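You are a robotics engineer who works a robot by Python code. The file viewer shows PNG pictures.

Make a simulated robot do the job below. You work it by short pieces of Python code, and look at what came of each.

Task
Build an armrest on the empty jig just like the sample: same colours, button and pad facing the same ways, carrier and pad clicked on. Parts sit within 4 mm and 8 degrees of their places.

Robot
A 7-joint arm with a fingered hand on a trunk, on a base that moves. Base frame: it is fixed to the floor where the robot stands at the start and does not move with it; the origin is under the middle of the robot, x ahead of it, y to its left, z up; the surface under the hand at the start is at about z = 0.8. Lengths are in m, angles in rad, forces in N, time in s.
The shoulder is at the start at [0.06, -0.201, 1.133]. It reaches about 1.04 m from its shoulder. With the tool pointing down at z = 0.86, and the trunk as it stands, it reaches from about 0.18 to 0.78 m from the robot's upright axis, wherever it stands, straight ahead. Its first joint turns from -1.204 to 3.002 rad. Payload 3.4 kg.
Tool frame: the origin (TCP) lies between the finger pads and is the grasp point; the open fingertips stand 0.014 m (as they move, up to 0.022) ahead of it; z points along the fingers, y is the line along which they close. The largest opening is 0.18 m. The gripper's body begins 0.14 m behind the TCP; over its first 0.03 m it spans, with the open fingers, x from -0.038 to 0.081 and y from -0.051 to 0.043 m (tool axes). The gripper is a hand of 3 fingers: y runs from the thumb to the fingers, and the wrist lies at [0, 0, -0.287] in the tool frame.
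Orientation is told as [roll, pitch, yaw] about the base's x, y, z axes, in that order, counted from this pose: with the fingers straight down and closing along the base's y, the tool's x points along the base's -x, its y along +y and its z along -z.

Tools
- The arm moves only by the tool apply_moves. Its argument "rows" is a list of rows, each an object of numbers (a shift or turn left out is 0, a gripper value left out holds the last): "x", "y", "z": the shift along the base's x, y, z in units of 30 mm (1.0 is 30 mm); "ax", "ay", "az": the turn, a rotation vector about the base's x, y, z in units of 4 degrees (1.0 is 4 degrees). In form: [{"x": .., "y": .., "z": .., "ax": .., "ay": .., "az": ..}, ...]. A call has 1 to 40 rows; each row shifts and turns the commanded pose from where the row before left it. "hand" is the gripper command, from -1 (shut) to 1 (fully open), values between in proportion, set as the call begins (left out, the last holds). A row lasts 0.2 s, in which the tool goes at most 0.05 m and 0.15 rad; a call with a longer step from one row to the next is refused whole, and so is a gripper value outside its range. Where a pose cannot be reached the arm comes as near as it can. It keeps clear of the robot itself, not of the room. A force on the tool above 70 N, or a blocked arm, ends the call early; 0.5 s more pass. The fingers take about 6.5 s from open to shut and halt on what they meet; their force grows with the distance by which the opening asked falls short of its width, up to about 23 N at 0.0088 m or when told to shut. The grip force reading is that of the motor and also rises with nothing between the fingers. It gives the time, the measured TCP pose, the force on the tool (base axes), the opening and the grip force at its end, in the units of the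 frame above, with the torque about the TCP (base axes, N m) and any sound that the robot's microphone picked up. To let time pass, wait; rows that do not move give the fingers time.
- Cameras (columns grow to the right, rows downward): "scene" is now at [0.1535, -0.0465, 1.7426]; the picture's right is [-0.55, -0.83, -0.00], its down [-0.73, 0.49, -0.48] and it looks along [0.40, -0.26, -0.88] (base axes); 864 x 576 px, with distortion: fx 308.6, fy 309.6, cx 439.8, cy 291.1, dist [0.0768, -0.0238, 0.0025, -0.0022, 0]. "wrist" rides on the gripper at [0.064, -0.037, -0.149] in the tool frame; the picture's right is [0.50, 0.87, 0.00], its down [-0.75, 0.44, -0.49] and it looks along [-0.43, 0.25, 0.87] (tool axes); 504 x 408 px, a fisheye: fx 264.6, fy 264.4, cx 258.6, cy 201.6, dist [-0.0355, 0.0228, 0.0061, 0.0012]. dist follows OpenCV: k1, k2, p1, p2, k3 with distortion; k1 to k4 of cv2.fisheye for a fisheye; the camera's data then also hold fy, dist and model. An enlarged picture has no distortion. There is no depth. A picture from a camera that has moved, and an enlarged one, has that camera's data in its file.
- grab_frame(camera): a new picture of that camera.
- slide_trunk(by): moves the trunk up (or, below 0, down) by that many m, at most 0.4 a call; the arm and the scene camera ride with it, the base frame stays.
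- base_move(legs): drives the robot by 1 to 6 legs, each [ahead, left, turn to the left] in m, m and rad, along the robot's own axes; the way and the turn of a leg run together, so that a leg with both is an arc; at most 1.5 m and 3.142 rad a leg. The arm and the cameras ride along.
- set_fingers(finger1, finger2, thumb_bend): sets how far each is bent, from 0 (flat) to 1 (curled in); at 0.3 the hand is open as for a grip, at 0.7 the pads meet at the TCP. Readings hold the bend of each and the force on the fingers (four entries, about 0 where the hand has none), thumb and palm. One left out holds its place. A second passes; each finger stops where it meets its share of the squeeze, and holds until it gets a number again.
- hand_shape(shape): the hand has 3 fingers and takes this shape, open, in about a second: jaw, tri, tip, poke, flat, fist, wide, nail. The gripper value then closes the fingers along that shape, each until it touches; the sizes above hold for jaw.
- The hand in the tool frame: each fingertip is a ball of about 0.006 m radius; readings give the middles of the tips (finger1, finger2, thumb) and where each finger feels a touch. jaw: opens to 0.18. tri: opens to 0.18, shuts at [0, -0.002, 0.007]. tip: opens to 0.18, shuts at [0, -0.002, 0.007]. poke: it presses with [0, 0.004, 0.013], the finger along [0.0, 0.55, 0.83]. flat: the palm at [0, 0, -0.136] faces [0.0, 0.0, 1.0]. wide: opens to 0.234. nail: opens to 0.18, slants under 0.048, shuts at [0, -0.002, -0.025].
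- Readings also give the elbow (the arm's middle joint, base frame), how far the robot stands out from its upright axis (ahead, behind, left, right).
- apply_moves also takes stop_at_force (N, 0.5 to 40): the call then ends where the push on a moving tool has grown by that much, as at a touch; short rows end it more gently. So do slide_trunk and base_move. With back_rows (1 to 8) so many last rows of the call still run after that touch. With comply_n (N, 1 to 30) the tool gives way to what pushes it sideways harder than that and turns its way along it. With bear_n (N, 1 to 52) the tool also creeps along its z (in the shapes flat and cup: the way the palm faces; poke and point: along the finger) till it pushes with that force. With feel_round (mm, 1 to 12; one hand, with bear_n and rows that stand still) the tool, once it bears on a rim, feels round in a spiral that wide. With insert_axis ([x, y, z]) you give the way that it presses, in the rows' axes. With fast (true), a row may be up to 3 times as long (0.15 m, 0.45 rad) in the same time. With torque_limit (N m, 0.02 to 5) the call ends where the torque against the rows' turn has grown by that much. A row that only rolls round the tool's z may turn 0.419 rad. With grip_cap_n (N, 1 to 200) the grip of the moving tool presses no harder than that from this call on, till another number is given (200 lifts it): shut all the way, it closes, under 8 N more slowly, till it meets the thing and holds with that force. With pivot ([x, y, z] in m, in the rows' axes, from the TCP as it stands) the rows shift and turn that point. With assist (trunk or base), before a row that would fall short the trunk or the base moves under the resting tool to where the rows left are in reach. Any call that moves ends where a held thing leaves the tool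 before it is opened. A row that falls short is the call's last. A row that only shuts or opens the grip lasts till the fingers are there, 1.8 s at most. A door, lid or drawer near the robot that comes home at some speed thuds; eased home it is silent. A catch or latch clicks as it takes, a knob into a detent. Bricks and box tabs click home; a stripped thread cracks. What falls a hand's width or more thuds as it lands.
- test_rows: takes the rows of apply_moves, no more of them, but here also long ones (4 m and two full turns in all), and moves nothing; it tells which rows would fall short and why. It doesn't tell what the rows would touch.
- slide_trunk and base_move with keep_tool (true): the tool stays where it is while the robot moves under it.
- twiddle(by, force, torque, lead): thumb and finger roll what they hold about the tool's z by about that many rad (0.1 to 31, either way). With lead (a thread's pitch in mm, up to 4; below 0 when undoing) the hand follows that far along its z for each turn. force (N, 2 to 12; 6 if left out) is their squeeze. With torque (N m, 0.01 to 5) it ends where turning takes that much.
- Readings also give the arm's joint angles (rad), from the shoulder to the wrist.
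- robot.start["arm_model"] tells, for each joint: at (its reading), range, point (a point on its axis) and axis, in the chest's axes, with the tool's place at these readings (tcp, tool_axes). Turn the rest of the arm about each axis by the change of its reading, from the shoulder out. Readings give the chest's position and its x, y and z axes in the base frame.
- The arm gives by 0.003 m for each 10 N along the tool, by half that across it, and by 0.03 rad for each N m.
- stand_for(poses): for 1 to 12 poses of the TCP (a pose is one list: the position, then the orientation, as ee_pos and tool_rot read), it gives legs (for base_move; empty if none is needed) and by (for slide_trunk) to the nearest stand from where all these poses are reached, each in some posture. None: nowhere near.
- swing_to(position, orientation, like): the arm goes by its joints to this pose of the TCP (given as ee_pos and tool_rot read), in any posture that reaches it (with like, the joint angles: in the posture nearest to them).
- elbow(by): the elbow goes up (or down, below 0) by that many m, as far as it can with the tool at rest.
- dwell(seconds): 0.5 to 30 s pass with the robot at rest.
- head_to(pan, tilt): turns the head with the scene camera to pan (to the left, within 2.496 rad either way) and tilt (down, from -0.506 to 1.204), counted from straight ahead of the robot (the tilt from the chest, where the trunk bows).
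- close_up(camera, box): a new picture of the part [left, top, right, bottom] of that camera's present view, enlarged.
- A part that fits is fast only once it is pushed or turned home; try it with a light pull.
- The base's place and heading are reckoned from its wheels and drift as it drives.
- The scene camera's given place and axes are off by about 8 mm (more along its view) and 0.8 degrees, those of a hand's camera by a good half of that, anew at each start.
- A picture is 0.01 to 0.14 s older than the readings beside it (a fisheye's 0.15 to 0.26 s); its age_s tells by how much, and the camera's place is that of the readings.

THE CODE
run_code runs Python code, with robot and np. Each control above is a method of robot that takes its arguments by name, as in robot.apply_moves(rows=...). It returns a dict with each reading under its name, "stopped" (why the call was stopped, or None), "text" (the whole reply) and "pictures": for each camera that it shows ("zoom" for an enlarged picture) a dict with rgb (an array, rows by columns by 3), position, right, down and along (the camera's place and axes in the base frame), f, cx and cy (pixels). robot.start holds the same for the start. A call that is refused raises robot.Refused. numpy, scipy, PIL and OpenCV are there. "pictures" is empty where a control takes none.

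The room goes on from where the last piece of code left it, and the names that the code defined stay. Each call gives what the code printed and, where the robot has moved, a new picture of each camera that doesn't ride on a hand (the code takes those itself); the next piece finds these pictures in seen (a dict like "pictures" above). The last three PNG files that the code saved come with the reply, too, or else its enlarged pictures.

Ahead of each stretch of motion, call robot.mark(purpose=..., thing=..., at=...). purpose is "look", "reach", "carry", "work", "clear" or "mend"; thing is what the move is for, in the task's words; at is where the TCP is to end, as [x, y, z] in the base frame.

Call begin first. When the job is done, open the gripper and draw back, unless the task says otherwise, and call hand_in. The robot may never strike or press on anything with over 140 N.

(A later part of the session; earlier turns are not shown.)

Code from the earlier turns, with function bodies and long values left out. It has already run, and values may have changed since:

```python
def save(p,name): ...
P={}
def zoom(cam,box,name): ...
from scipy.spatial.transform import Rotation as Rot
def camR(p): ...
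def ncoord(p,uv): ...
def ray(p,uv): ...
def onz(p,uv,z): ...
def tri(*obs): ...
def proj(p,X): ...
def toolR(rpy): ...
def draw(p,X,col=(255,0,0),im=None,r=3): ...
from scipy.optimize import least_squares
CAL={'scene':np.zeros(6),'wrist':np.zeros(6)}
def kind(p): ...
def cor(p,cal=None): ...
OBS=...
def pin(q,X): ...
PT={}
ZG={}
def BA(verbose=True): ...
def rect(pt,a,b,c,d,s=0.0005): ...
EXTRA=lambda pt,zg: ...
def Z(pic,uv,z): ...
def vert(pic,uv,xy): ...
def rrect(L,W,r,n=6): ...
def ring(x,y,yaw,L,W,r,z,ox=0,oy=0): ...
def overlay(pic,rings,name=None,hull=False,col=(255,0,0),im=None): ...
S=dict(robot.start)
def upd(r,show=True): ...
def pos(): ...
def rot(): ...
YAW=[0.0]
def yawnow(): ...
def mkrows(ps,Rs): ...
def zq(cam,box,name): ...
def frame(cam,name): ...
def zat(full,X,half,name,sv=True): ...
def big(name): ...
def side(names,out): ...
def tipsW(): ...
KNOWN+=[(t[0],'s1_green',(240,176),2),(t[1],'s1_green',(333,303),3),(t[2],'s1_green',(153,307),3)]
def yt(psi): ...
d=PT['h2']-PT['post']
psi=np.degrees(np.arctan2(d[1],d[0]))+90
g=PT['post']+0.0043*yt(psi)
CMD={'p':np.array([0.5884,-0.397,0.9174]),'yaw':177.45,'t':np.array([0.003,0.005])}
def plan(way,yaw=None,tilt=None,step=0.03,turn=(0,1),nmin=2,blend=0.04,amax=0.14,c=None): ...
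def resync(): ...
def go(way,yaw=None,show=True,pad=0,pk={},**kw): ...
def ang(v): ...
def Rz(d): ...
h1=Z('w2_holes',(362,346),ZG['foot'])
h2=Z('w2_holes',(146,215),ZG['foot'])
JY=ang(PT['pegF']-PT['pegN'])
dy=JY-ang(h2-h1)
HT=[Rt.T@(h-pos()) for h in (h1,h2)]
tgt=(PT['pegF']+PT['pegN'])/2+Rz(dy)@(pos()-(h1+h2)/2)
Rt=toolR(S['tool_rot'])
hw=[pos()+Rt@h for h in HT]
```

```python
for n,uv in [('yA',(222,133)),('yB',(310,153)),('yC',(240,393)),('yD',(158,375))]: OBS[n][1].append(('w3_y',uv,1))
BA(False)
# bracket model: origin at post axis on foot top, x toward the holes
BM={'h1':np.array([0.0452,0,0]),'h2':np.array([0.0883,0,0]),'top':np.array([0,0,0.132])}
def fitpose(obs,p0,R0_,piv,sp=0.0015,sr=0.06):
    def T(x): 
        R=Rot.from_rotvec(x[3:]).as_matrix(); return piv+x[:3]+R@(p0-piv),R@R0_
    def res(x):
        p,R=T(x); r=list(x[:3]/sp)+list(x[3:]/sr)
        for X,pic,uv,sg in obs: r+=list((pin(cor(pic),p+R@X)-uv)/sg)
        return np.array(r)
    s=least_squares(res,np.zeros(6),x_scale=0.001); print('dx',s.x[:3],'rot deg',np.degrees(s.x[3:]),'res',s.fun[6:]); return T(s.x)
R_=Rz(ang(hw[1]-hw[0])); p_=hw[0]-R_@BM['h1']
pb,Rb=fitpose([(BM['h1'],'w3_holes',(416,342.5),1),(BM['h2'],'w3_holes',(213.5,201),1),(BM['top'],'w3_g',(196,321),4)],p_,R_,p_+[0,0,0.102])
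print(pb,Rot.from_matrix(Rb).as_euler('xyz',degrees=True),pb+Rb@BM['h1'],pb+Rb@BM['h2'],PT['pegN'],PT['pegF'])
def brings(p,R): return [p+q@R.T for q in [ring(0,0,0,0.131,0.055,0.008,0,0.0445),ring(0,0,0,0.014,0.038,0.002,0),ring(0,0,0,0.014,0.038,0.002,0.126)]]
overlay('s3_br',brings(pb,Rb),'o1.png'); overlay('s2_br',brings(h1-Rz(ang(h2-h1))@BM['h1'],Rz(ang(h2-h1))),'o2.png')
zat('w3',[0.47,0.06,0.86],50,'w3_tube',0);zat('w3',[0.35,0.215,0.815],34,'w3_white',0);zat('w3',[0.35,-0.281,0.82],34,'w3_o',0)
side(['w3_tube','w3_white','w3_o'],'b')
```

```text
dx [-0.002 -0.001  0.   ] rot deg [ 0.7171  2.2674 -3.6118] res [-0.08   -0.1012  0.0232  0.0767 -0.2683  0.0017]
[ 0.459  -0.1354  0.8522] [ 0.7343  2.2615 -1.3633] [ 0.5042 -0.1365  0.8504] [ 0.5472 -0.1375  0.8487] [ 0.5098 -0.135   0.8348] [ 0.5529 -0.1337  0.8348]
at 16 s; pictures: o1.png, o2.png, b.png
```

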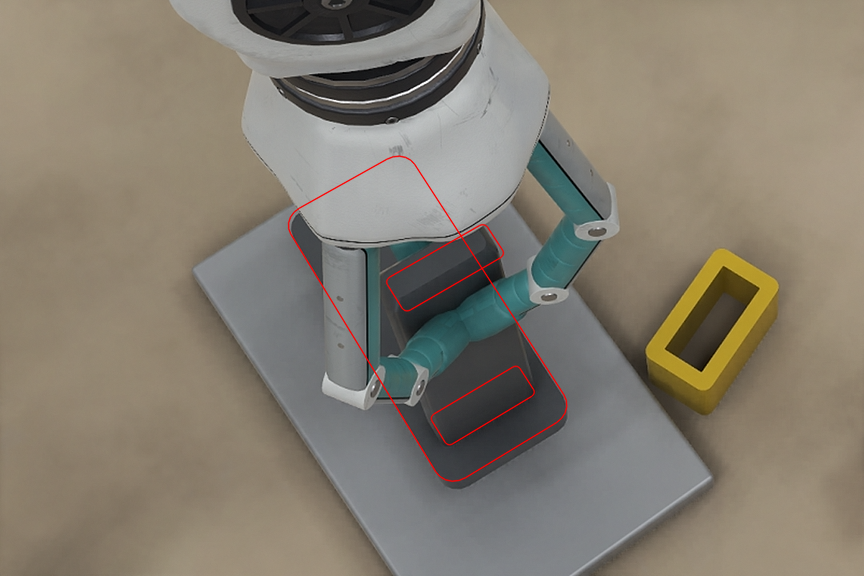

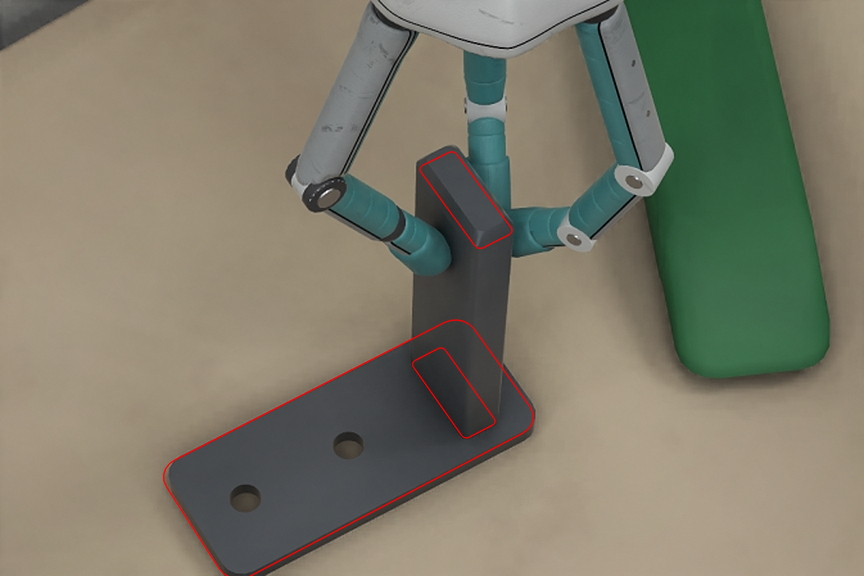

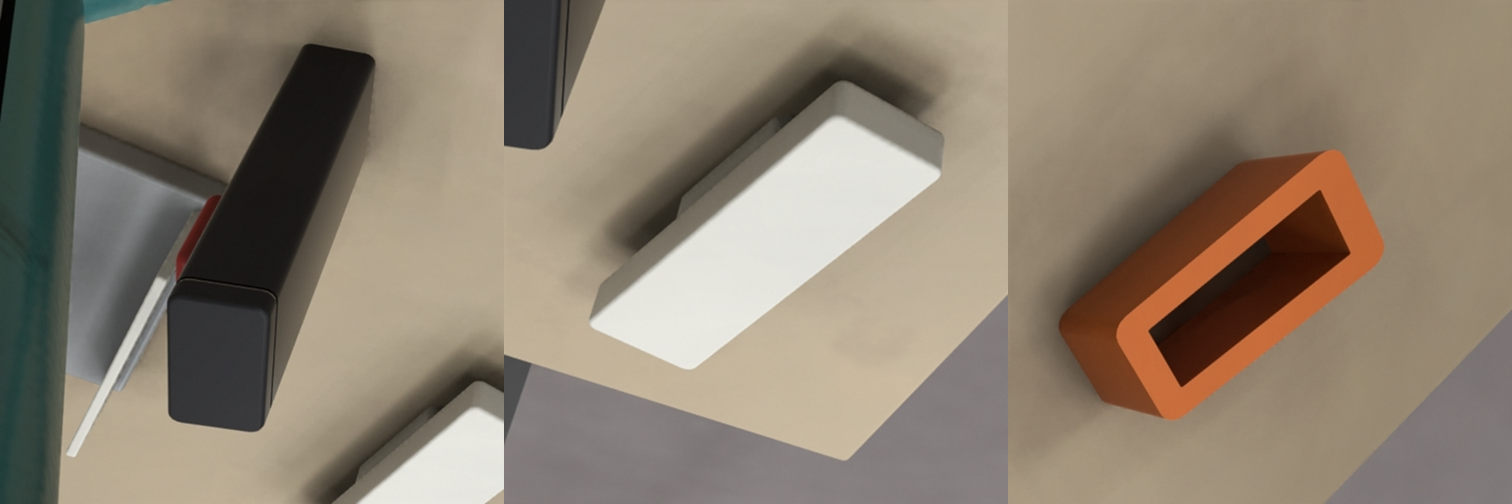

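```python
for n,uv in [('oA',(312,190)),('oB',(343,252)),('oC',(173,387)),('oD',(141,331))]: OBS[n][1].append(('w3_o',uv,1))
BA(False)
pn=Z('w3_holes',(400,321),ZG['peg']);pf=Z('w3_holes',(200,193),ZG['peg']);print(pn,pf,PT['pegN'],PT['pegF'])
def retarget(p,R,pd,Rd):
    """commanded pose that takes a held thing from pose (p,R) to (pd,Rd)"""
    D=Rd@R.T; tp=pd+D@(pos()-p)
    Rc=Rot.from_matrix(D)*Rot.from_euler('xyz',[*CMD['t'],np.radians(CMD['yaw'])]); e=Rc.as_euler('xyz'); y=np.degrees(e[2]); y+=360*round((CMD['yaw']-y)/360)
    return CMD['p']+tp-pos(),y,e[:2]
mid=(pn+pf+PT['pegN']+PT['pegF'])/4; JY=2.0
pd=mid-Rz(JY)@(BM['h1']+BM['h2'])/2; pd[2]=ZG['peg']+0.008+0.003
tp,y,t=retarget(pb,Rb,pd,Rz(JY)); print(tp,y,t)
Rt=toolR(S['tool_rot']); HB=(Rt.T@(pb-pos()),Rt.T@Rb)
r=go([tp],y,pk=dict(tilt=t,nmin=3))
frame('wrist','w4');Rt=toolR(S['tool_rot']);pb=pos()+Rt@HB[0];Rb=Rt@HB[1];hw=[pb+Rb@BM['h1'],pb+Rb@BM['h2']]
zat('w4',(hw[0]+hw[1])/2,30,'w4_holes',0);zat('w4',pos(),45,'w4_g',0)
im=draw(cor('w4_holes'),[PT['pegN'],PT['pegF']],(0,255,0),draw(cor('w4_holes'),hw))
side([im,draw(cor('w4_g'),[pb+Rb@BM['top']])],'a');print(hw)
```

```text
[ 0.5094 -0.1348  0.8347] [ 0.5528 -0.1343  0.8347] [ 0.5098 -0.1351  0.8347] [ 0.5529 -0.1337  0.8347]
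[ 0.4577 -0.138   0.9539] 96.67375376634816 [-0.0353  0.021 ]
time: 17.1
ee_pos: [0.4578, -0.1371, 0.9542]
tool_rot: [-0.032, 0.023, 1.69]
wrist_force: [0.0, -0.5, -5.8]
torque: [0.0, 0.14, 0.0]
gripper_width: 0.0182
gripper_force: 23.5
bend: [0.71, 0.7, 0.64]
finger forces: [0.0, 0.0, 0.0, 0.0, 22.2, 0.0]
fingertips: [[0.0014, 0.005, 0.0056], [-0.006, 0.0055, 0.0033], [0.0001, -0.0181, 0.0063]]
touch: [-, -, [0.0001, -0.015, 0.0061]]
joint angles: [1.836, 0.826, -1.419, 1.979, -1.435, 1.766, 1.052]
joints allow a turn about the tool's z of: [1.92, -4.014]
[array([ 0.5086, -0.1349,  0.846 ]), array([ 0.5517, -0.1334,  0.8459])]
at 17 s; pictures: scene, a.png
```

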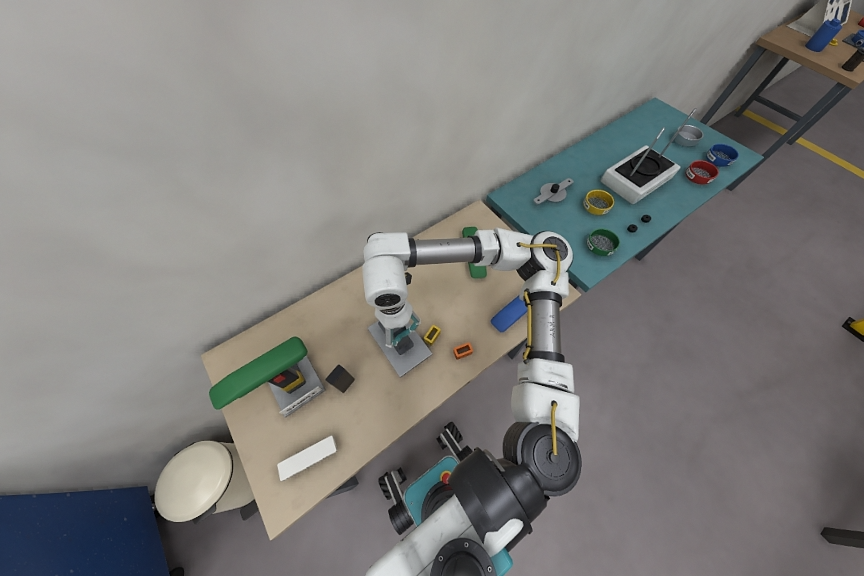

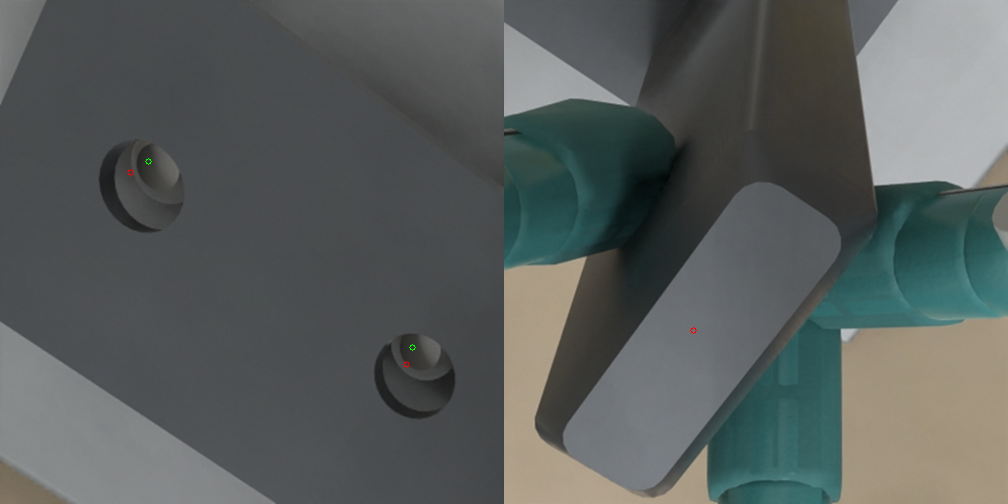

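```python
pb,Rb=fitpose([(BM['h1'],'w4_holes',(415,376),1),(BM['h2'],'w4_holes',(142,186),1),(BM['top'],'w4_g',(202,329),4)],pb,Rb,pb+[0,0,0.102])
print(Rot.from_matrix(Rb).as_euler('xyz',degrees=True),pb+Rb@BM['h1'],pb+Rb@BM['h2'])
pn=Z('w4_holes',(420,348),ZG['peg']);pf=Z('w4_holes',(159,166),ZG['peg']);print(pn,pf)
```

```text
dx [-0.0011 -0.0004 -0.0004] rot deg [0.5774 0.4195 0.1279] res [ 0.1577  0.0995 -0.1475 -0.0764 -0.2057 -0.0783]
[0.4147 0.5132 2.1573] [ 0.5067 -0.1342  0.8453] [ 0.5498 -0.1326  0.845 ]
[ 0.5088 -0.1357  0.8347] [ 0.5513 -0.134   0.8347]
at 17 s; pictures: none, as the robot has not moved
```

```python
c=CMD['p']+[0.0018,-0.0014,0]
r=go([c+[0,0,-0.002],c+[0,0,-0.0265]],pk=dict(step=0.005,blend=0.003),stop_at_force=8)
frame('wrist','w5');zat('w5',[0.53,-0.134,0.82],40,'w5_holes',0);frame('scene','s5');zat('s5',[0.47,-0.136,0.86],28,'s5_br',0)
pj=(PT['pegN']+PT['pegF'])/2-Rz(JY)@(BM['h1']+BM['h2'])/2;pj[2]=0.8203
overlay('w5_holes',brings(pj,Rz(JY)),'a.png');overlay('s5_br',brings(pj,Rz(JY)),'b.png')
```

```text
time: 19.1
ee_pos: [0.4595, -0.1398, 0.9294]
tool_rot: [-0.033, 0.022, 1.69]
wrist_force: [0.4, -0.4, -4.6]
torque: [0.01, 0.12, -0.01]
gripper_width: 0.0182
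gripper_force: 22.8
bend: [0.71, 0.7, 0.64]
finger forces: [0.0, 0.1, 0.0, 0.0, 22.4, 0.0]
fingertips: [[0.0014, 0.005, 0.0056], [-0.006, 0.0055, 0.0033], [0.0001, -0.0181, 0.0063]]
touch: [-, -, [-0.0005, -0.0149, 0.0063]]
joint angles: [1.794, 0.836, -1.436, 1.997, -1.48, 1.731, 1.049]
joints allow a turn about the tool's z of: [1.92, -4.014]
at 19 s; pictures: scene, a.png, b.png
```

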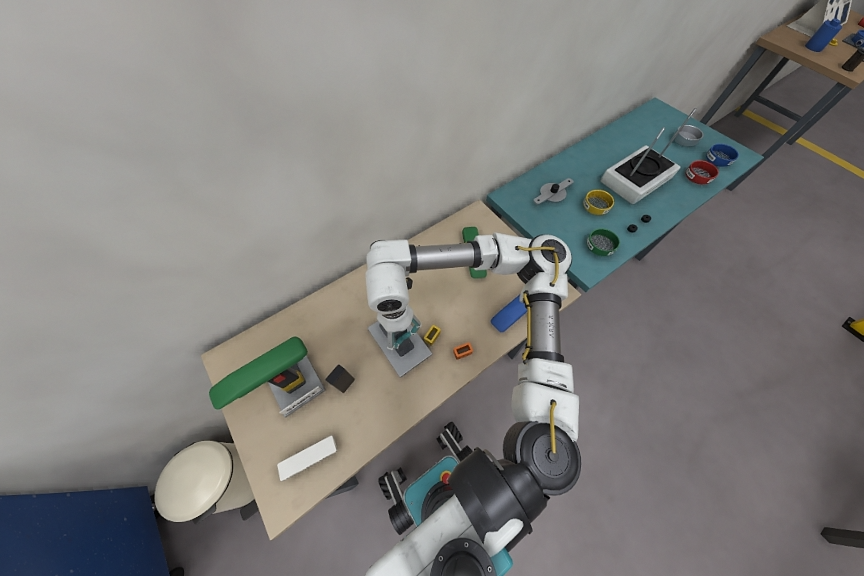

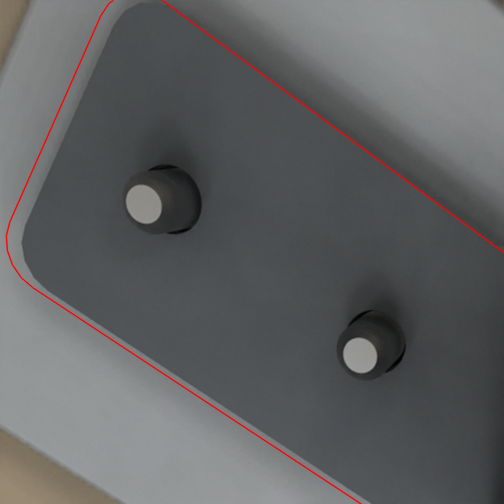

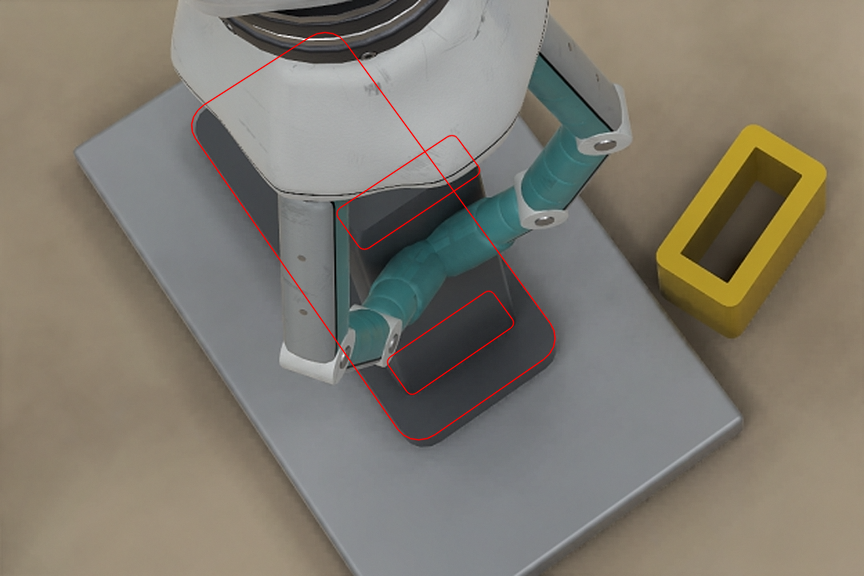

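```python
OBS['pegF'][1].append(('w5_holes',(143.5,204),1));OBS['pegN'][1].append(('w5_holes',(360,355.5),1)); BA(False)
yc=sum(PT[k] for k in ['yA','yB','yC','yD'])/4; ya=ang(PT['yC']+PT['yD']-PT['yA']-PT['yB']); print(yc,ya,PT['pegN'],PT['pegF'])
overlay('w3_y',[ring(*yc[:2],np.radians(ya),0.056,0.032,0.005,yc[2])],'a.png')
g=yc+0.009*yt(ya); g[2]=0.827
robot.mark(purpose='clear',thing='armrest bracket',at=[0.459,-0.139,0.99])
r=go([CMD['p']+[0,0,-0.001]],hand=-0.22,pad=2,show=False); print(S['gripper_width'],S['wrist_force'],S['time'])
assert S['gripper_width']>0.035
robot.mark(purpose='reach',thing='yellow sleeve',at=list(map(float,g)))
r=go([[0.461,-0.139,0.995],[*g[:2],0.995],g],ya,pk=dict(tilt=(-0.002,0),turn=(0.15,0.7),blend=0.025))
frame('wrist','w6');big('w6');zat('w6',yc,50,'w6_y',0)
overlay('w6_y',[ring(*yc[:2],np.radians(ya),0.056,0.032,0.005,yc[2])],'b.png');print(g)
```

```text
[ 0.4456 -0.2302  0.8305] 112.45565754236819 [ 0.5095 -0.1352  0.8347] [ 0.5524 -0.1337  0.8347]
0.07 [1.0, 0.5, -0.2] 21.0
time: 24.1
ee_pos: [0.4363, -0.234, 0.8263]
tool_rot: [-0.001, -0.002, 1.964]
wrist_force: [-0.4, 0.2, -0.5]
torque: [-0.01, -0.01, -0.01]
gripper_width: 0.07
gripper_force: 0.0
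bend: [0.54, 0.55, 0.54]
finger forces: [0.0, 0.0, 0.0, 0.1, 0.1, 0.0]
fingertips: [[0.0359, 0.0215, 0.007], [-0.0353, 0.0202, 0.0073], [0.0003, -0.042, 0.008]]
joint angles: [1.593, 1.136, -1.484, 2.077, -1.625, 1.58, 0.546]
joints allow a turn about the tool's z of: [2.443, -3.491]
[ 0.4373 -0.2336  0.827 ]
at 24 s; pictures: scene, a.png, w6.png, b.png
```

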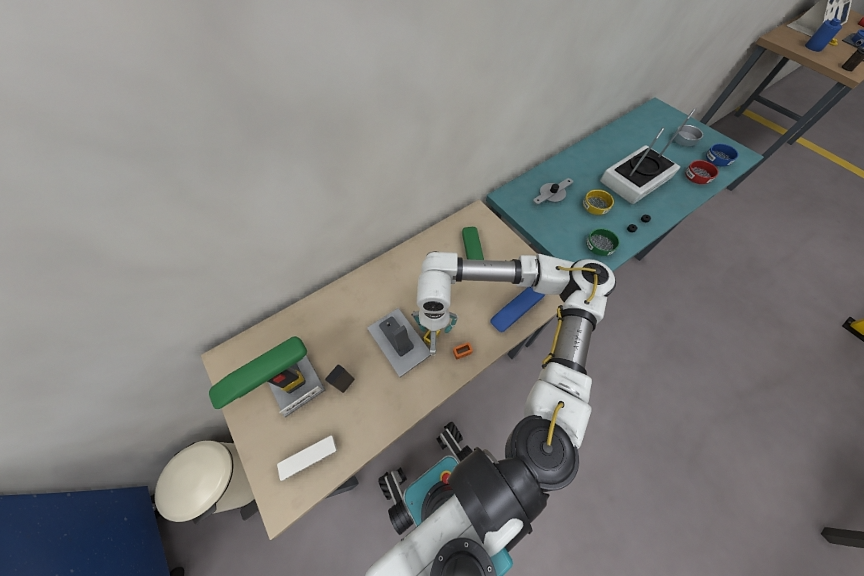

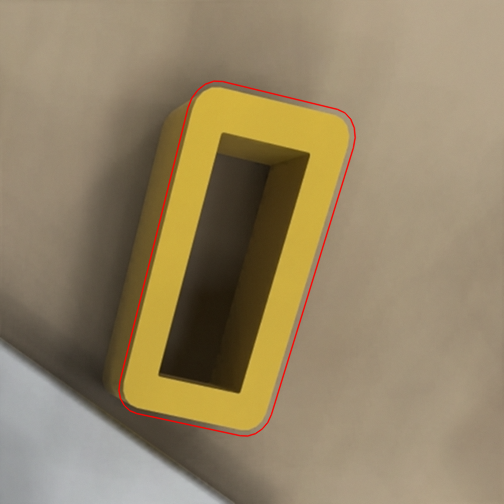

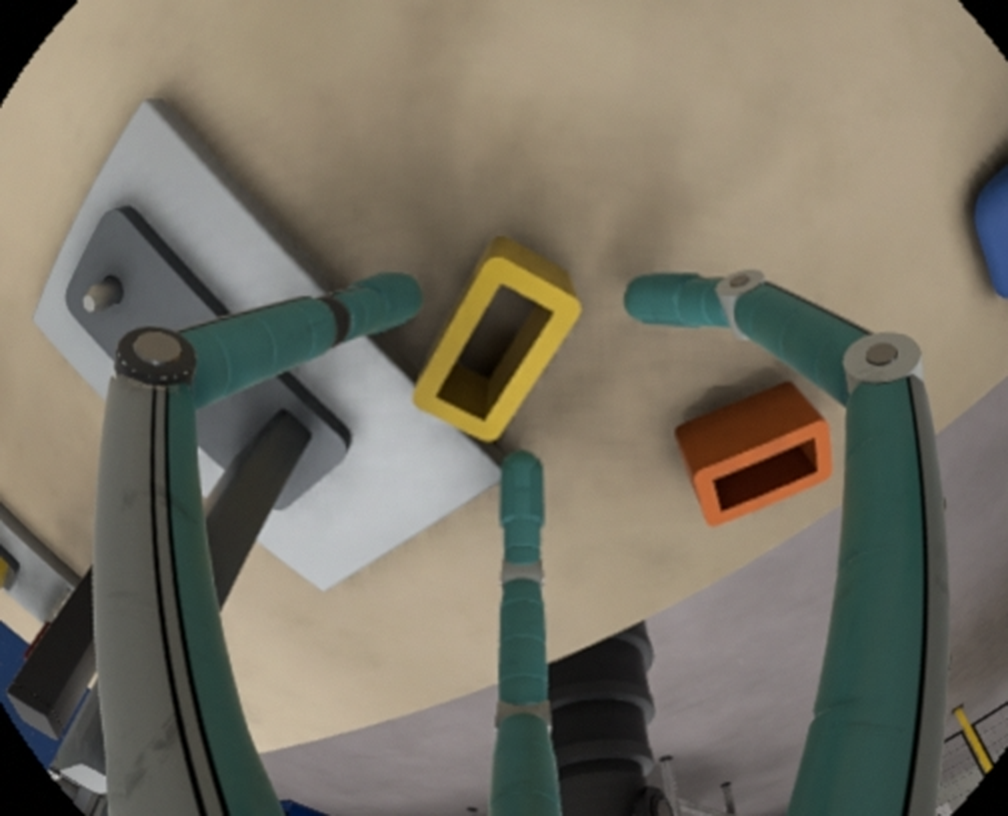

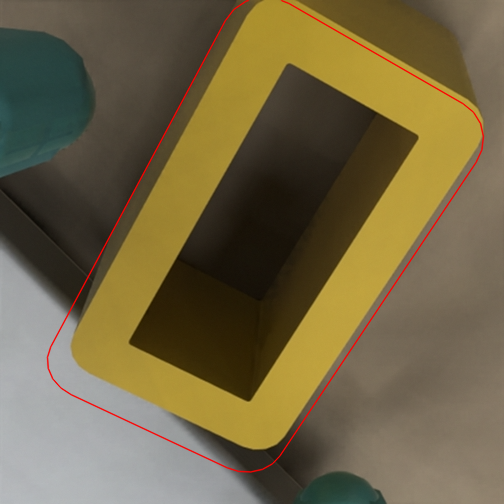

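```python
for n,uv in [('yA',(289,63)),('yB',(419,137)),('yC',(250,402)),('yD',(129,343))]: OBS[n][1].append(('w6_y',uv,1))
BA(False);print(CAL,sum(PT[k] for k in ['yA','yB','yC','yD'])/4,PT['pegN'],PT['pegF'])
frame('scene','s6');zat('s6',[0.48,-0.136,0.87],32,'s6_br',0)
pj=(PT['pegN']+PT['pegF'])/2-Rz(JY)@(BM['h1']+BM['h2'])/2;pj[2]=0.8203
overlay('s6_br',brings(pj,Rz(JY))+[ring(*pj[:2],np.radians(JY),0.010,0.034,0.002,0.9523)],'a.png')
zat('w6',[0.35,-0.281,0.82],45,'w6_o',0);zat('w6',PT['pegF'],25,'w6_peg',0)
r=upd(robot.apply_moves(rows=[{}],hand=-1,grip_cap_n=12))
frame('wrist','w7');big('w7');zat('w7',yc,60,'w7_y',0);side(['w6_o','w6_peg','w7_y'],'b')
```

```text
{'scene': array([-0.0003, -0.0071, -0.0078, -0.0088,  0.0193,  0.0071]), 'wrist': array([-0.0035,  0.0032,  0.0092,  0.0074,  0.0031,  0.0013])} [ 0.4457 -0.2307  0.8293] [ 0.5094 -0.1351  0.8344] [ 0.5523 -0.1336  0.8344]
time: 26.1
ee_pos: [0.4363, -0.2339, 0.8264]
tool_rot: [-0.001, -0.002, 1.964]
wrist_force: [0.2, -0.3, 0.2]
mean force: [0.12, 0.19, 0.0]
torque: [0.01, -0.02, 0.01]
gripper_width: 0.0357
gripper_force: 9.6
bend: [0.65, 0.65, 0.61]
finger forces: [5.8, 6.7, 0.0, 0.0, 12.5, 0.0]
fingertips: [[0.0134, 0.0119, 0.0046], [-0.0146, 0.0122, 0.0065], [-0.0002, -0.0261, 0.0075]]
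touch: [[0.0132, 0.0078, 0.0045], [-0.0143, 0.0083, 0.0056], [0.0003, -0.0222, 0.0069]]
joint angles: [1.593, 1.136, -1.484, 2.077, -1.625, 1.578, 0.546]
joints allow a turn about the tool's z of: [2.443, -3.491]
at 26 s; pictures: scene, a.png, w7.png, b.png
```

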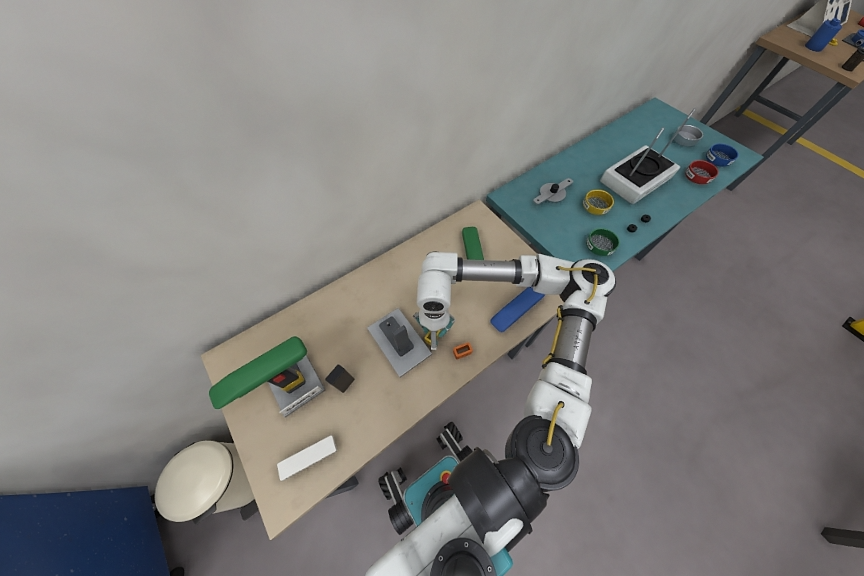

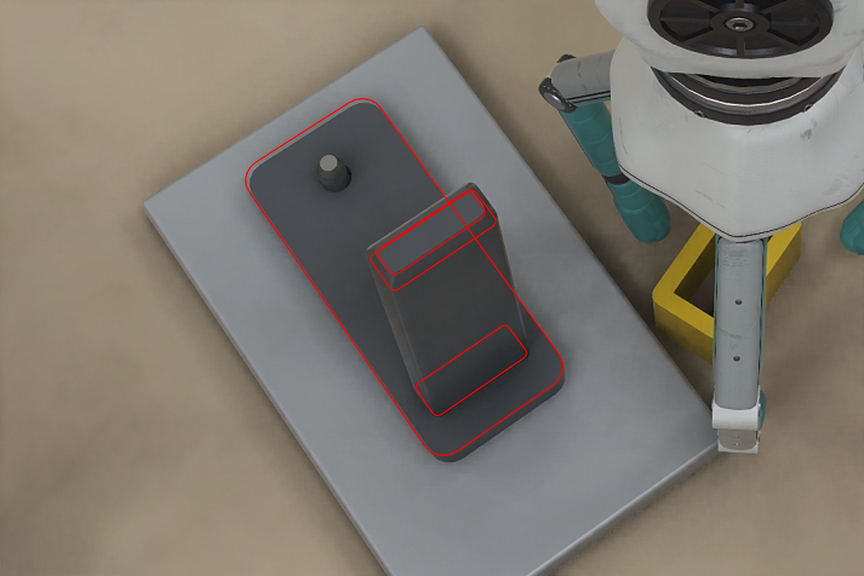

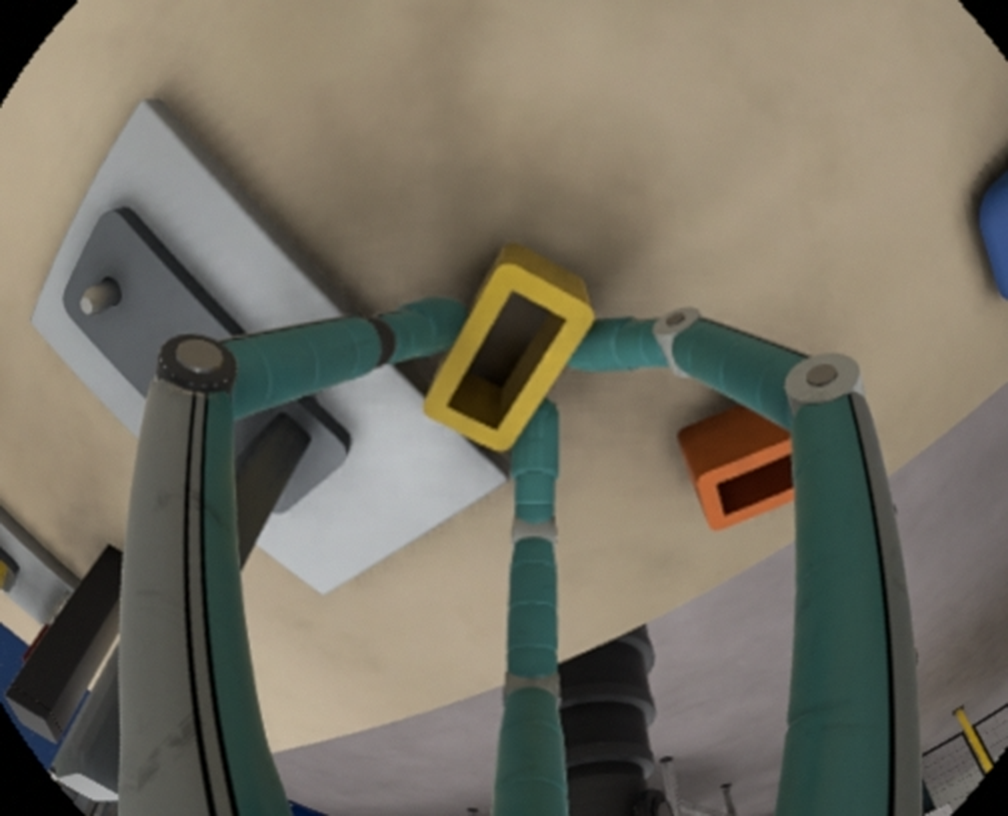

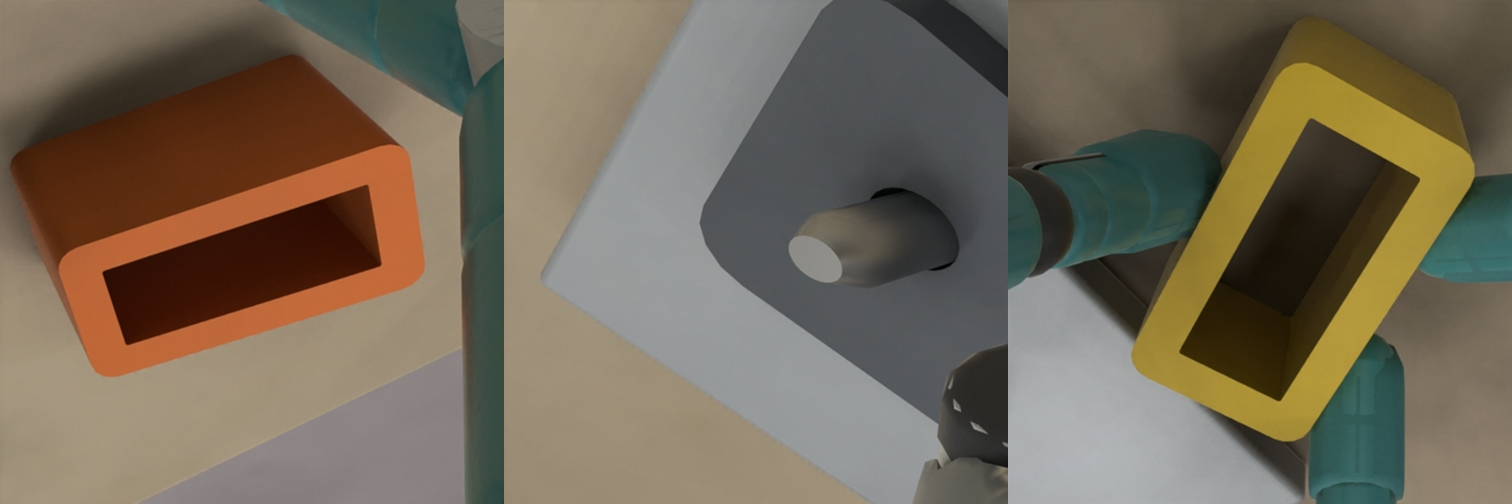

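```python
zat('w7',[0.35,-0.281,0.82],45,'w7_o',0);zat('w7',PT['pegF'],25,'w7_peg',0);zat('w7',[0.47,0.06,0.86],52,'w7_tube',0);side(['w7_o','w7_peg','w7_tube'],'b')
for n in ['w6_o','w7_o','w6_y','w7_y','w6','w7']: print(n,{k:v for k,v in P[n].items() if k in('position','along','f','cx','cy','age_s')})
```

```text
w6_o {'position': array([ 0.4941, -0.2813,  0.9741]), 'along': array([-0.3895,  0.3023, -0.87  ]), 'f': 1083.5, 'cx': -323.5, 'cy': 104.4, 'age_s': 0.201}
w7_o {'position': array([ 0.4939, -0.2813,  0.9743]), 'along': array([-0.3888,  0.3028, -0.8702]), 'f': 1084.7, 'cx': -323.8, 'cy': 109.3, 'age_s': 0.217}
w6_y {'position': array([ 0.4941, -0.2813,  0.9741]), 'along': array([-0.3895,  0.3023, -0.87  ]), 'f': 1275.5, 'cx': 327.2, 'cy': 357.8, 'age_s': 0.201}
w7_y {'position': array([ 0.4939, -0.2813,  0.9743]), 'along': array([-0.3888,  0.3028, -0.8702]), 'f': 1047.8, 'cx': 311.4, 'cy': 345.4, 'age_s': 0.217}
w6 {'position': array([ 0.4941, -0.2813,  0.9741]), 'along': array([-0.3895,  0.3023, -0.87  ]), 'f': 264.6, 'cx': 258.6, 'cy': 201.6, 'age_s': 0.201}
w7 {'position': array([ 0.4939, -0.2813,  0.9743]), 'along': array([-0.3888,  0.3028, -0.8702]), 'f': 264.6, 'cx': 258.6, 'cy': 201.6, 'age_s': 0.217}
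at 26 s; pictures: b.png
```

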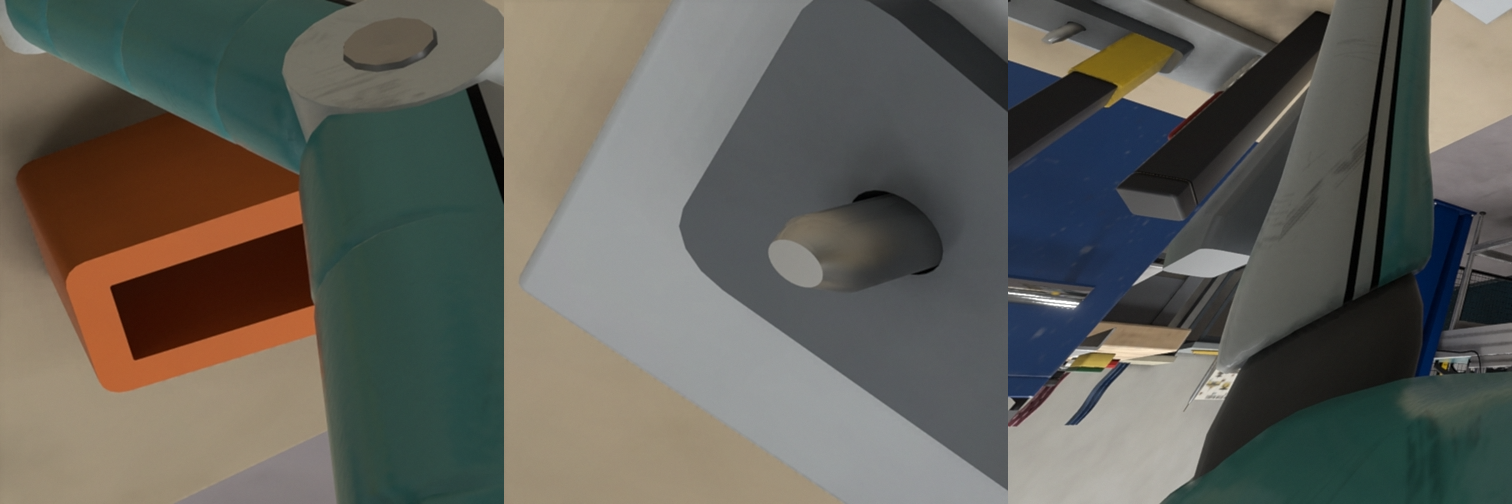

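```python
for n,uv in [('oA',(369,184)),('oB',(382,265)),('oC',(126,345)),('oD',(103,271))]: OBS[n][1].append(('w6_o',uv,1))
for n,uv in [('oC',(134,360)),('oD',(111,285))]: OBS[n][1].append(('w7_o',uv,1))
OBS['pegF'][1].extend([('w6_peg',(311.5,259),1),('w7_peg',(291.5,264),1),('s6_br',(328.5,163),1)])
OBS['jFL'][1].append(('w7_peg',(17,286),4))
OBS['tube'][1].extend([('w3_tube',(217,368),3)])
POFF={}; PSIG={'w1':[.0008,.0008,.0005],'w2':[.0003]*3,'w3':[.0008,.0008,.0015],'w5':[.0003,.0003,.001],'w6':[.0005,.0005,.003],'w7':[.0002]*3}
def cor(p,cal=None,poff=None):
    off=0
    if isinstance(p,str): off=(POFF if poff is None else poff).get(p.split('_')[0],0); p=P[p]
    c=(cal or CAL)[p.get('kind') or kind(p)]; R=camR(p); q=dict(p)
    q['position']=np.array(p['position'])+R@c[:3]+off; R2=R@Rot.from_rotvec(c[3:]).as_matrix()
    q['right'],q['down'],q['along']=R2.T; return q
def BA(verbose=True):
    names=list(OBS); groups=sorted({OBS[n][0] or n for n in names}); pg=list(PSIG)
    x0=list(CAL['scene'])+list(CAL['wrist'])
    for g in groups: x0.append(ZG.get(g,0.83))
    for n in names: x0+=list(PT[n][:2]) if n in PT else list(onz(P[OBS[n][1][0][0]],OBS[n][1][0][1],0.83)[:2])
    for g in pg: x0+=list(POFF.get(g,np.zeros(3)))
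    def unpack(x):
        cal={'scene':x[:6],'wrist':x[6:12]}; zg=dict(zip(groups,x[12:12+len(groups)])); k=12+len(groups)
        pt={n:np.array([x[k+2*i],x[k+2*i+1],zg[OBS[n][0] or n]]) for i,n in enumerate(names)}; k+=2*len(names)
        return cal,zg,pt,{g:x[k+3*i:k+3*i+3] for i,g in enumerate(pg)}
    def res(x,show=False):
        cal,zg,pt,po=unpack(x); C={}
        r=list(x[:6]/[.006,.006,.012,.012,.012,.012])+list(x[6:12]/[.004,.004,.007,.007,.007,.007])
        for g in pg: r+=list(po[g]/PSIG[g])
        for n in names:
            for pic,uv,sg in OBS[n][1]:
                if pic not in C: C[pic]=cor(pic,cal,po)
                e=(pin(C[pic],pt[n])-uv); r+=list(e/np.hypot(sg,0.0006*C[pic]['f']))
                if show and np.abs(r[-2:]).max()>1.8: print('  res',n,pic,e)
        for X,pic,uv,sg in KNOWN:
            e=pin(cor(pic,cal,{}),X)-uv; r+=list(e/sg)
            if show: print('  tip',pic,e)
        return np.array(r+list(EXTRA(pt,zg)))
    s=least_squares(res,np.array(x0),x_scale=0.001); cal,zg,pt,po=unpack(s.x)
    CAL.update(cal);ZG.update(zg);PT.update(pt);POFF.update(po)
    sd=np.sqrt(np.diag(np.linalg.inv(s.jac.T@s.jac)))
    if verbose:
        res(s.x,True);print('cost',s.cost,CAL,'sd',sd[:12]);print({g:(round(float(zg[g]),4),round(float(sd[12+i]),4)) for i,g in enumerate(groups)});print(po)
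        for n in ['pegN','pegF','h1','h2','post','tube','spegN','spegF']: print(n,pt[n])
BA()
print([np.linalg.norm(PT[a]-PT[b]) for a,b in [('yA','yB'),('yB','yC'),('yC','yD'),('yD','yA'),('oA','oB'),('oB','oC')]])
# sleeve model: origin in the middle of its top, x toward the thumb
SM={'A':np.array([.0085,-.0205,0]),'B':np.array([-.0085,-.0205,0]),'C':np.array([-.0085,.0205,0]),'D':np.array([.0085,.0205,0])}
yc=sum(PT[k] for k in ['yA','yB','yC','yD'])/4
ps,Rs=fitpose([(SM[k],'w7_y',uv,1) for k,uv in zip('ABCD',[(302,118),(413,179),(273,402),(171,353)])],yc,Rz(ya-90),yc-[0,0,.01],sp=np.array([.003,.003,.001]),sr=0.03)
print(ps,Rot.from_matrix(Rs).as_euler('xyz',degrees=True))
```

```text
tip wf1 [6.7532 0.1674]
  tip wf2 [ 6.4223 -3.141 ]
  tip wf3 [ 6.6198 -2.1828]
  tip sf1 [4.3703 9.6274]
  tip sf2 [ 1.9702 15.2264]
  tip s1_green [-0.8962  0.5052]
  tip s1_green [ 0.1163 -2.5347]
  tip s1_green [-5.3759 -4.3471]
cost 41.001144603555915 {'scene': array([ 0.0005, -0.0031, -0.0078, -0.0043,  0.0186,  0.0063]), 'wrist': array([-0.0028,  0.0015,  0.009 ,  0.003 ,  0.0004, -0.0012])} sd [0.0032 0.0031 0.0014 0.0032 0.0032 0.0015 0.0003 0.0005 0.0005 0.0012 0.001  0.0013]
{'foot': (0.8081, 0.0008), 'jig': (0.8107, 0.0012), 'peg': (0.8339, 0.0007), 'post': (0.9409, 0.0013), 'sl': (0.83, 0.0007), 'tube': (0.9132, 0.0013)}
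{'w1': array([ 0.0005, -0.0012, -0.0002]), 'w2': array([ 0.0005, -0.0003, -0.0006]), 'w3': array([-0.001 , -0.0004, -0.0003]), 'w5': array([-0.0004, -0.0002, -0.0006]), 'w6': array([-0.0002,  0.0004,  0.0027]), 'w7': array([0.0002, 0.0005, 0.0003])}
pegN [ 0.5097 -0.1354  0.8339]
pegF [ 0.5527 -0.134   0.8339]
h1 [ 0.5915 -0.3477  0.8081]
h2 [ 0.5938 -0.3048  0.8081]
post [ 0.5898 -0.3928  0.9409]
tube [0.4698 0.0599 0.9132]
spegN [0.5992 0.1787 0.8339]
spegF [0.6418 0.1797 0.8339]
[np.float64(0.017105070724680645), np.float64(0.041140784816882756), np.float64(0.017210617228217307), np.float64(0.041100245139430384), np.float64(0.016994542573044613), np.float64(0.04135352523649351)]
dx [-0.003  -0.0021  0.0017] rot deg [-0.448   1.5984  1.2273] res [ 0.8022  0.5295 -0.7823 -0.557  -0.8872 -0.4797  0.7662  0.3438]
[ 0.4429 -0.2328  0.8317] [ 0.2142  1.646  23.6862]
at 26 s; pictures: none, as the robot has not moved
```

```python
JY=1.9
pj=(PT['pegN']+PT['pegF'])/2-Rz(JY)@(BM['h1']+BM['h2'])/2;pj[2]=0.820; print(pj)
tp,y,t=retarget(ps,Rz(23.7),np.r_[pj[:2],0.953+0.030+0.006],Rz(JY)); print(tp,y,t)
Rt=toolR(S['tool_rot']); HS=(Rt.T@(ps-pos()),Rt.T@Rs)
robot.mark(purpose='carry',thing='yellow sleeve over the post',at=[float(tp[0]),float(tp[1]),0.845])
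r=go([[*CMD['p'][:2],1.0],[*tp[:2],1.0],tp],y,pk=dict(turn=(0.15,0.85),blend=0.025),pad=2)
def held(H): Rt=toolR(S['tool_rot']); return pos()+Rt@H[0],Rt@H[1]
ps,Rs=held(HS);frame('wrist','w8');big('w8');zat('w8',ps-[0,0,.008],58,'w8_y',0)
def srings(p,R): return [p+q@R.T for q in [ring(0,0,0,0.017,0.041,0.0001,0),ring(0,0,0,0.017,0.041,0.0001,-.03),ring(0,0,0,0.030,0.054,0.005,0),ring(0,0,0,0.030,0.054,0.005,-.03)]]
ptop=[ring(*pj[:2],np.radians(JY),0.010,0.034,0.002,0.9525)]
side(['w8_y',overlay('w8_y',ptop,col=(0,255,0),im=overlay('w8_y',srings(ps,Rs)))],'a')
frame('scene','s8');zat('s8',ps-[0,0,.03],22,'s8_y',0);overlay('s8_y',ptop,'b.png',col=(0,255,0),im=overlay('s8_y',srings(ps,Rs)))
```

```text
[ 0.4645 -0.1369  0.82  ]
[ 0.459  -0.1351  0.9843] 90.65565754236819 [-0.002  0.   ]
time: 29.1
ee_pos: [0.4603, -0.1352, 0.9861]
tool_rot: [-0.001, -0.001, 1.584]
wrist_force: [0.2, -0.6, 0.2]
mean force: [0.08, 0.3, -0.74]
torque: [0.0, 0.02, 0.01]
gripper_width: 0.0366
gripper_force: 12.2
bend: [0.66, 0.66, 0.6]
finger forces: [7.7, 8.4, 0.1, 0.1, 16.1, 0.0]
fingertips: [[0.0139, 0.0088, 0.0048], [-0.0125, 0.0111, 0.0054], [-0.0003, -0.0282, 0.0066]]
touch: [[0.0146, 0.0045, 0.0052], [-0.0135, 0.0063, 0.006], [0.0006, -0.0243, 0.0061]]
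joint angles: [1.871, 0.808, -1.395, 1.911, -1.363, 1.808, 1.126]
joints allow a turn about the tool's z of: [1.92, -4.014]
at 29 s; pictures: scene, w8.png, a.png, b.png
```

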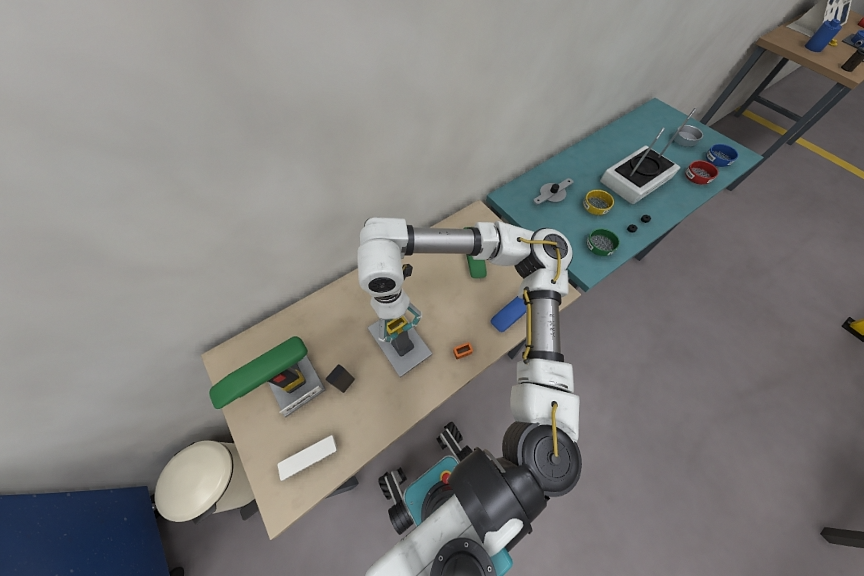

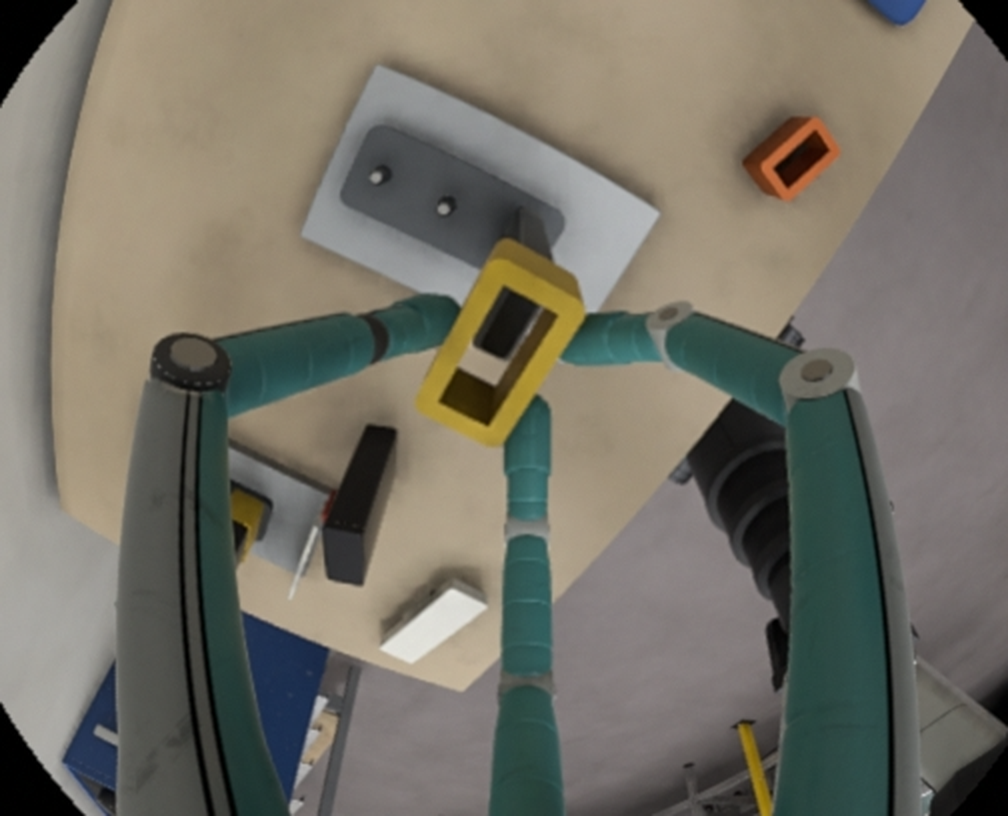

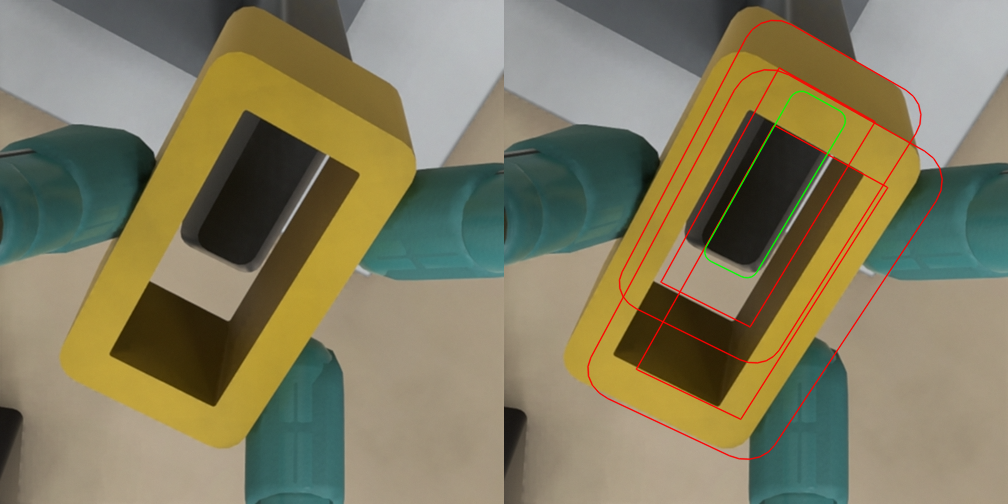

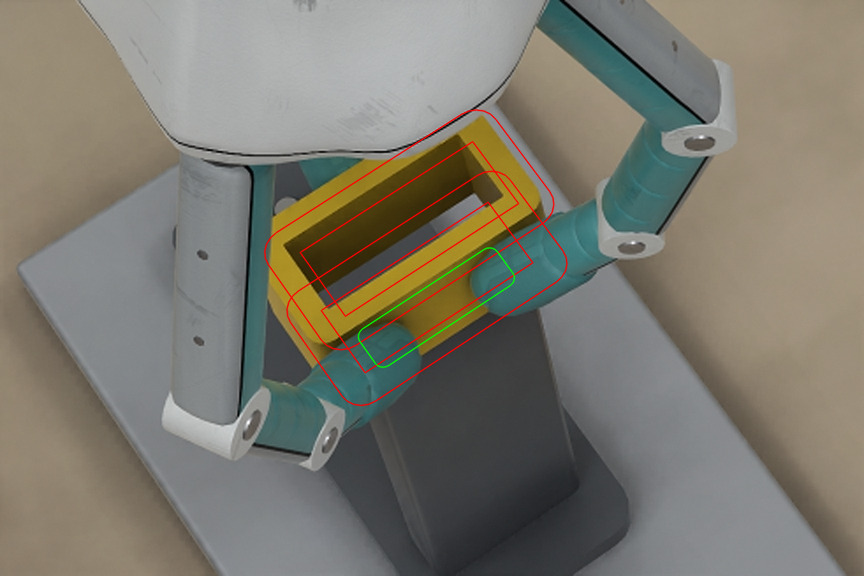

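```python
c=[Z('w1_post',uv,ZG['post']) for uv in [(286,113),(362,155),(230,391),(149,350)]];print([round(np.linalg.norm(c[i]-c[i-1]),4) for i in range(4)])
ob=[(SM[k],'w8_y',uv,1) for k,uv in zip('ABCD',[(246,110),(359,174),(215,406),(109,354)])]+[(SM['C']-[0,0,.03],'w8_y',(230,321),1.5)]
ps1,Rs1=fitpose(ob,ps,Rs,ps-[0,0,.01],sp=np.array([.004,.004,.0015]),sr=0.05)
print(ps1,Rot.from_matrix(Rs1).as_euler('xyz',degrees=True),'bottom',ps1+Rs1@[0,0,-.03])
for k,uv in zip('ABCD',[(461,136),(503,196),(327,309),(284,247)]): print(k,pin(cor('s8_y'),ps1+Rs1@SM[k]),uv)
for z in (0.951,0.953): print([Z('w8_y',uv,z) for uv in [(195,243),(249,270)]])
zat('w8',[0.51,-0.135,0.825],62,'w8_foot',0);zat('w8',[0.47,0.06,0.86],48,'w8_tube',0);zat('w8',[0.35,0.215,0.815],32,'w8_white',0)
side([draw(cor('w8_foot'),[PT['pegN'],PT['pegF']],im=overlay('w8_foot',brings(pj,Rz(JY)))),'w8_tube','w8_white'],'a')
```

```text
[np.float64(0.0346), np.float64(0.0104), np.float64(0.0346), np.float64(0.0117)]
dx [ 0.0031  0.0006 -0.0016] rot deg [ 0.5415  1.7451 -0.348 ] res [-0.0521 -0.3142  0.1664 -0.207  -1.1513  0.6983  1.0037  0.3213  0.0487 -0.6521]
[ 0.4703 -0.1362  0.9897] [0.752  3.375  1.5902] bottom [ 0.4685 -0.1358  0.9598]
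A [463.0631 134.1944] (461, 136)
B [508.0609 195.0336] (503, 196)
C [334.1796 305.4153] (327, 309)
D [290.0624 242.6723] (284, 247)
[array([ 0.4701, -0.1211,  0.951 ]), array([ 0.4594, -0.1215,  0.951 ])]
[array([ 0.4704, -0.122 ,  0.953 ]), array([ 0.4598, -0.1223,  0.953 ])]
at 29 s; pictures: a.png
```

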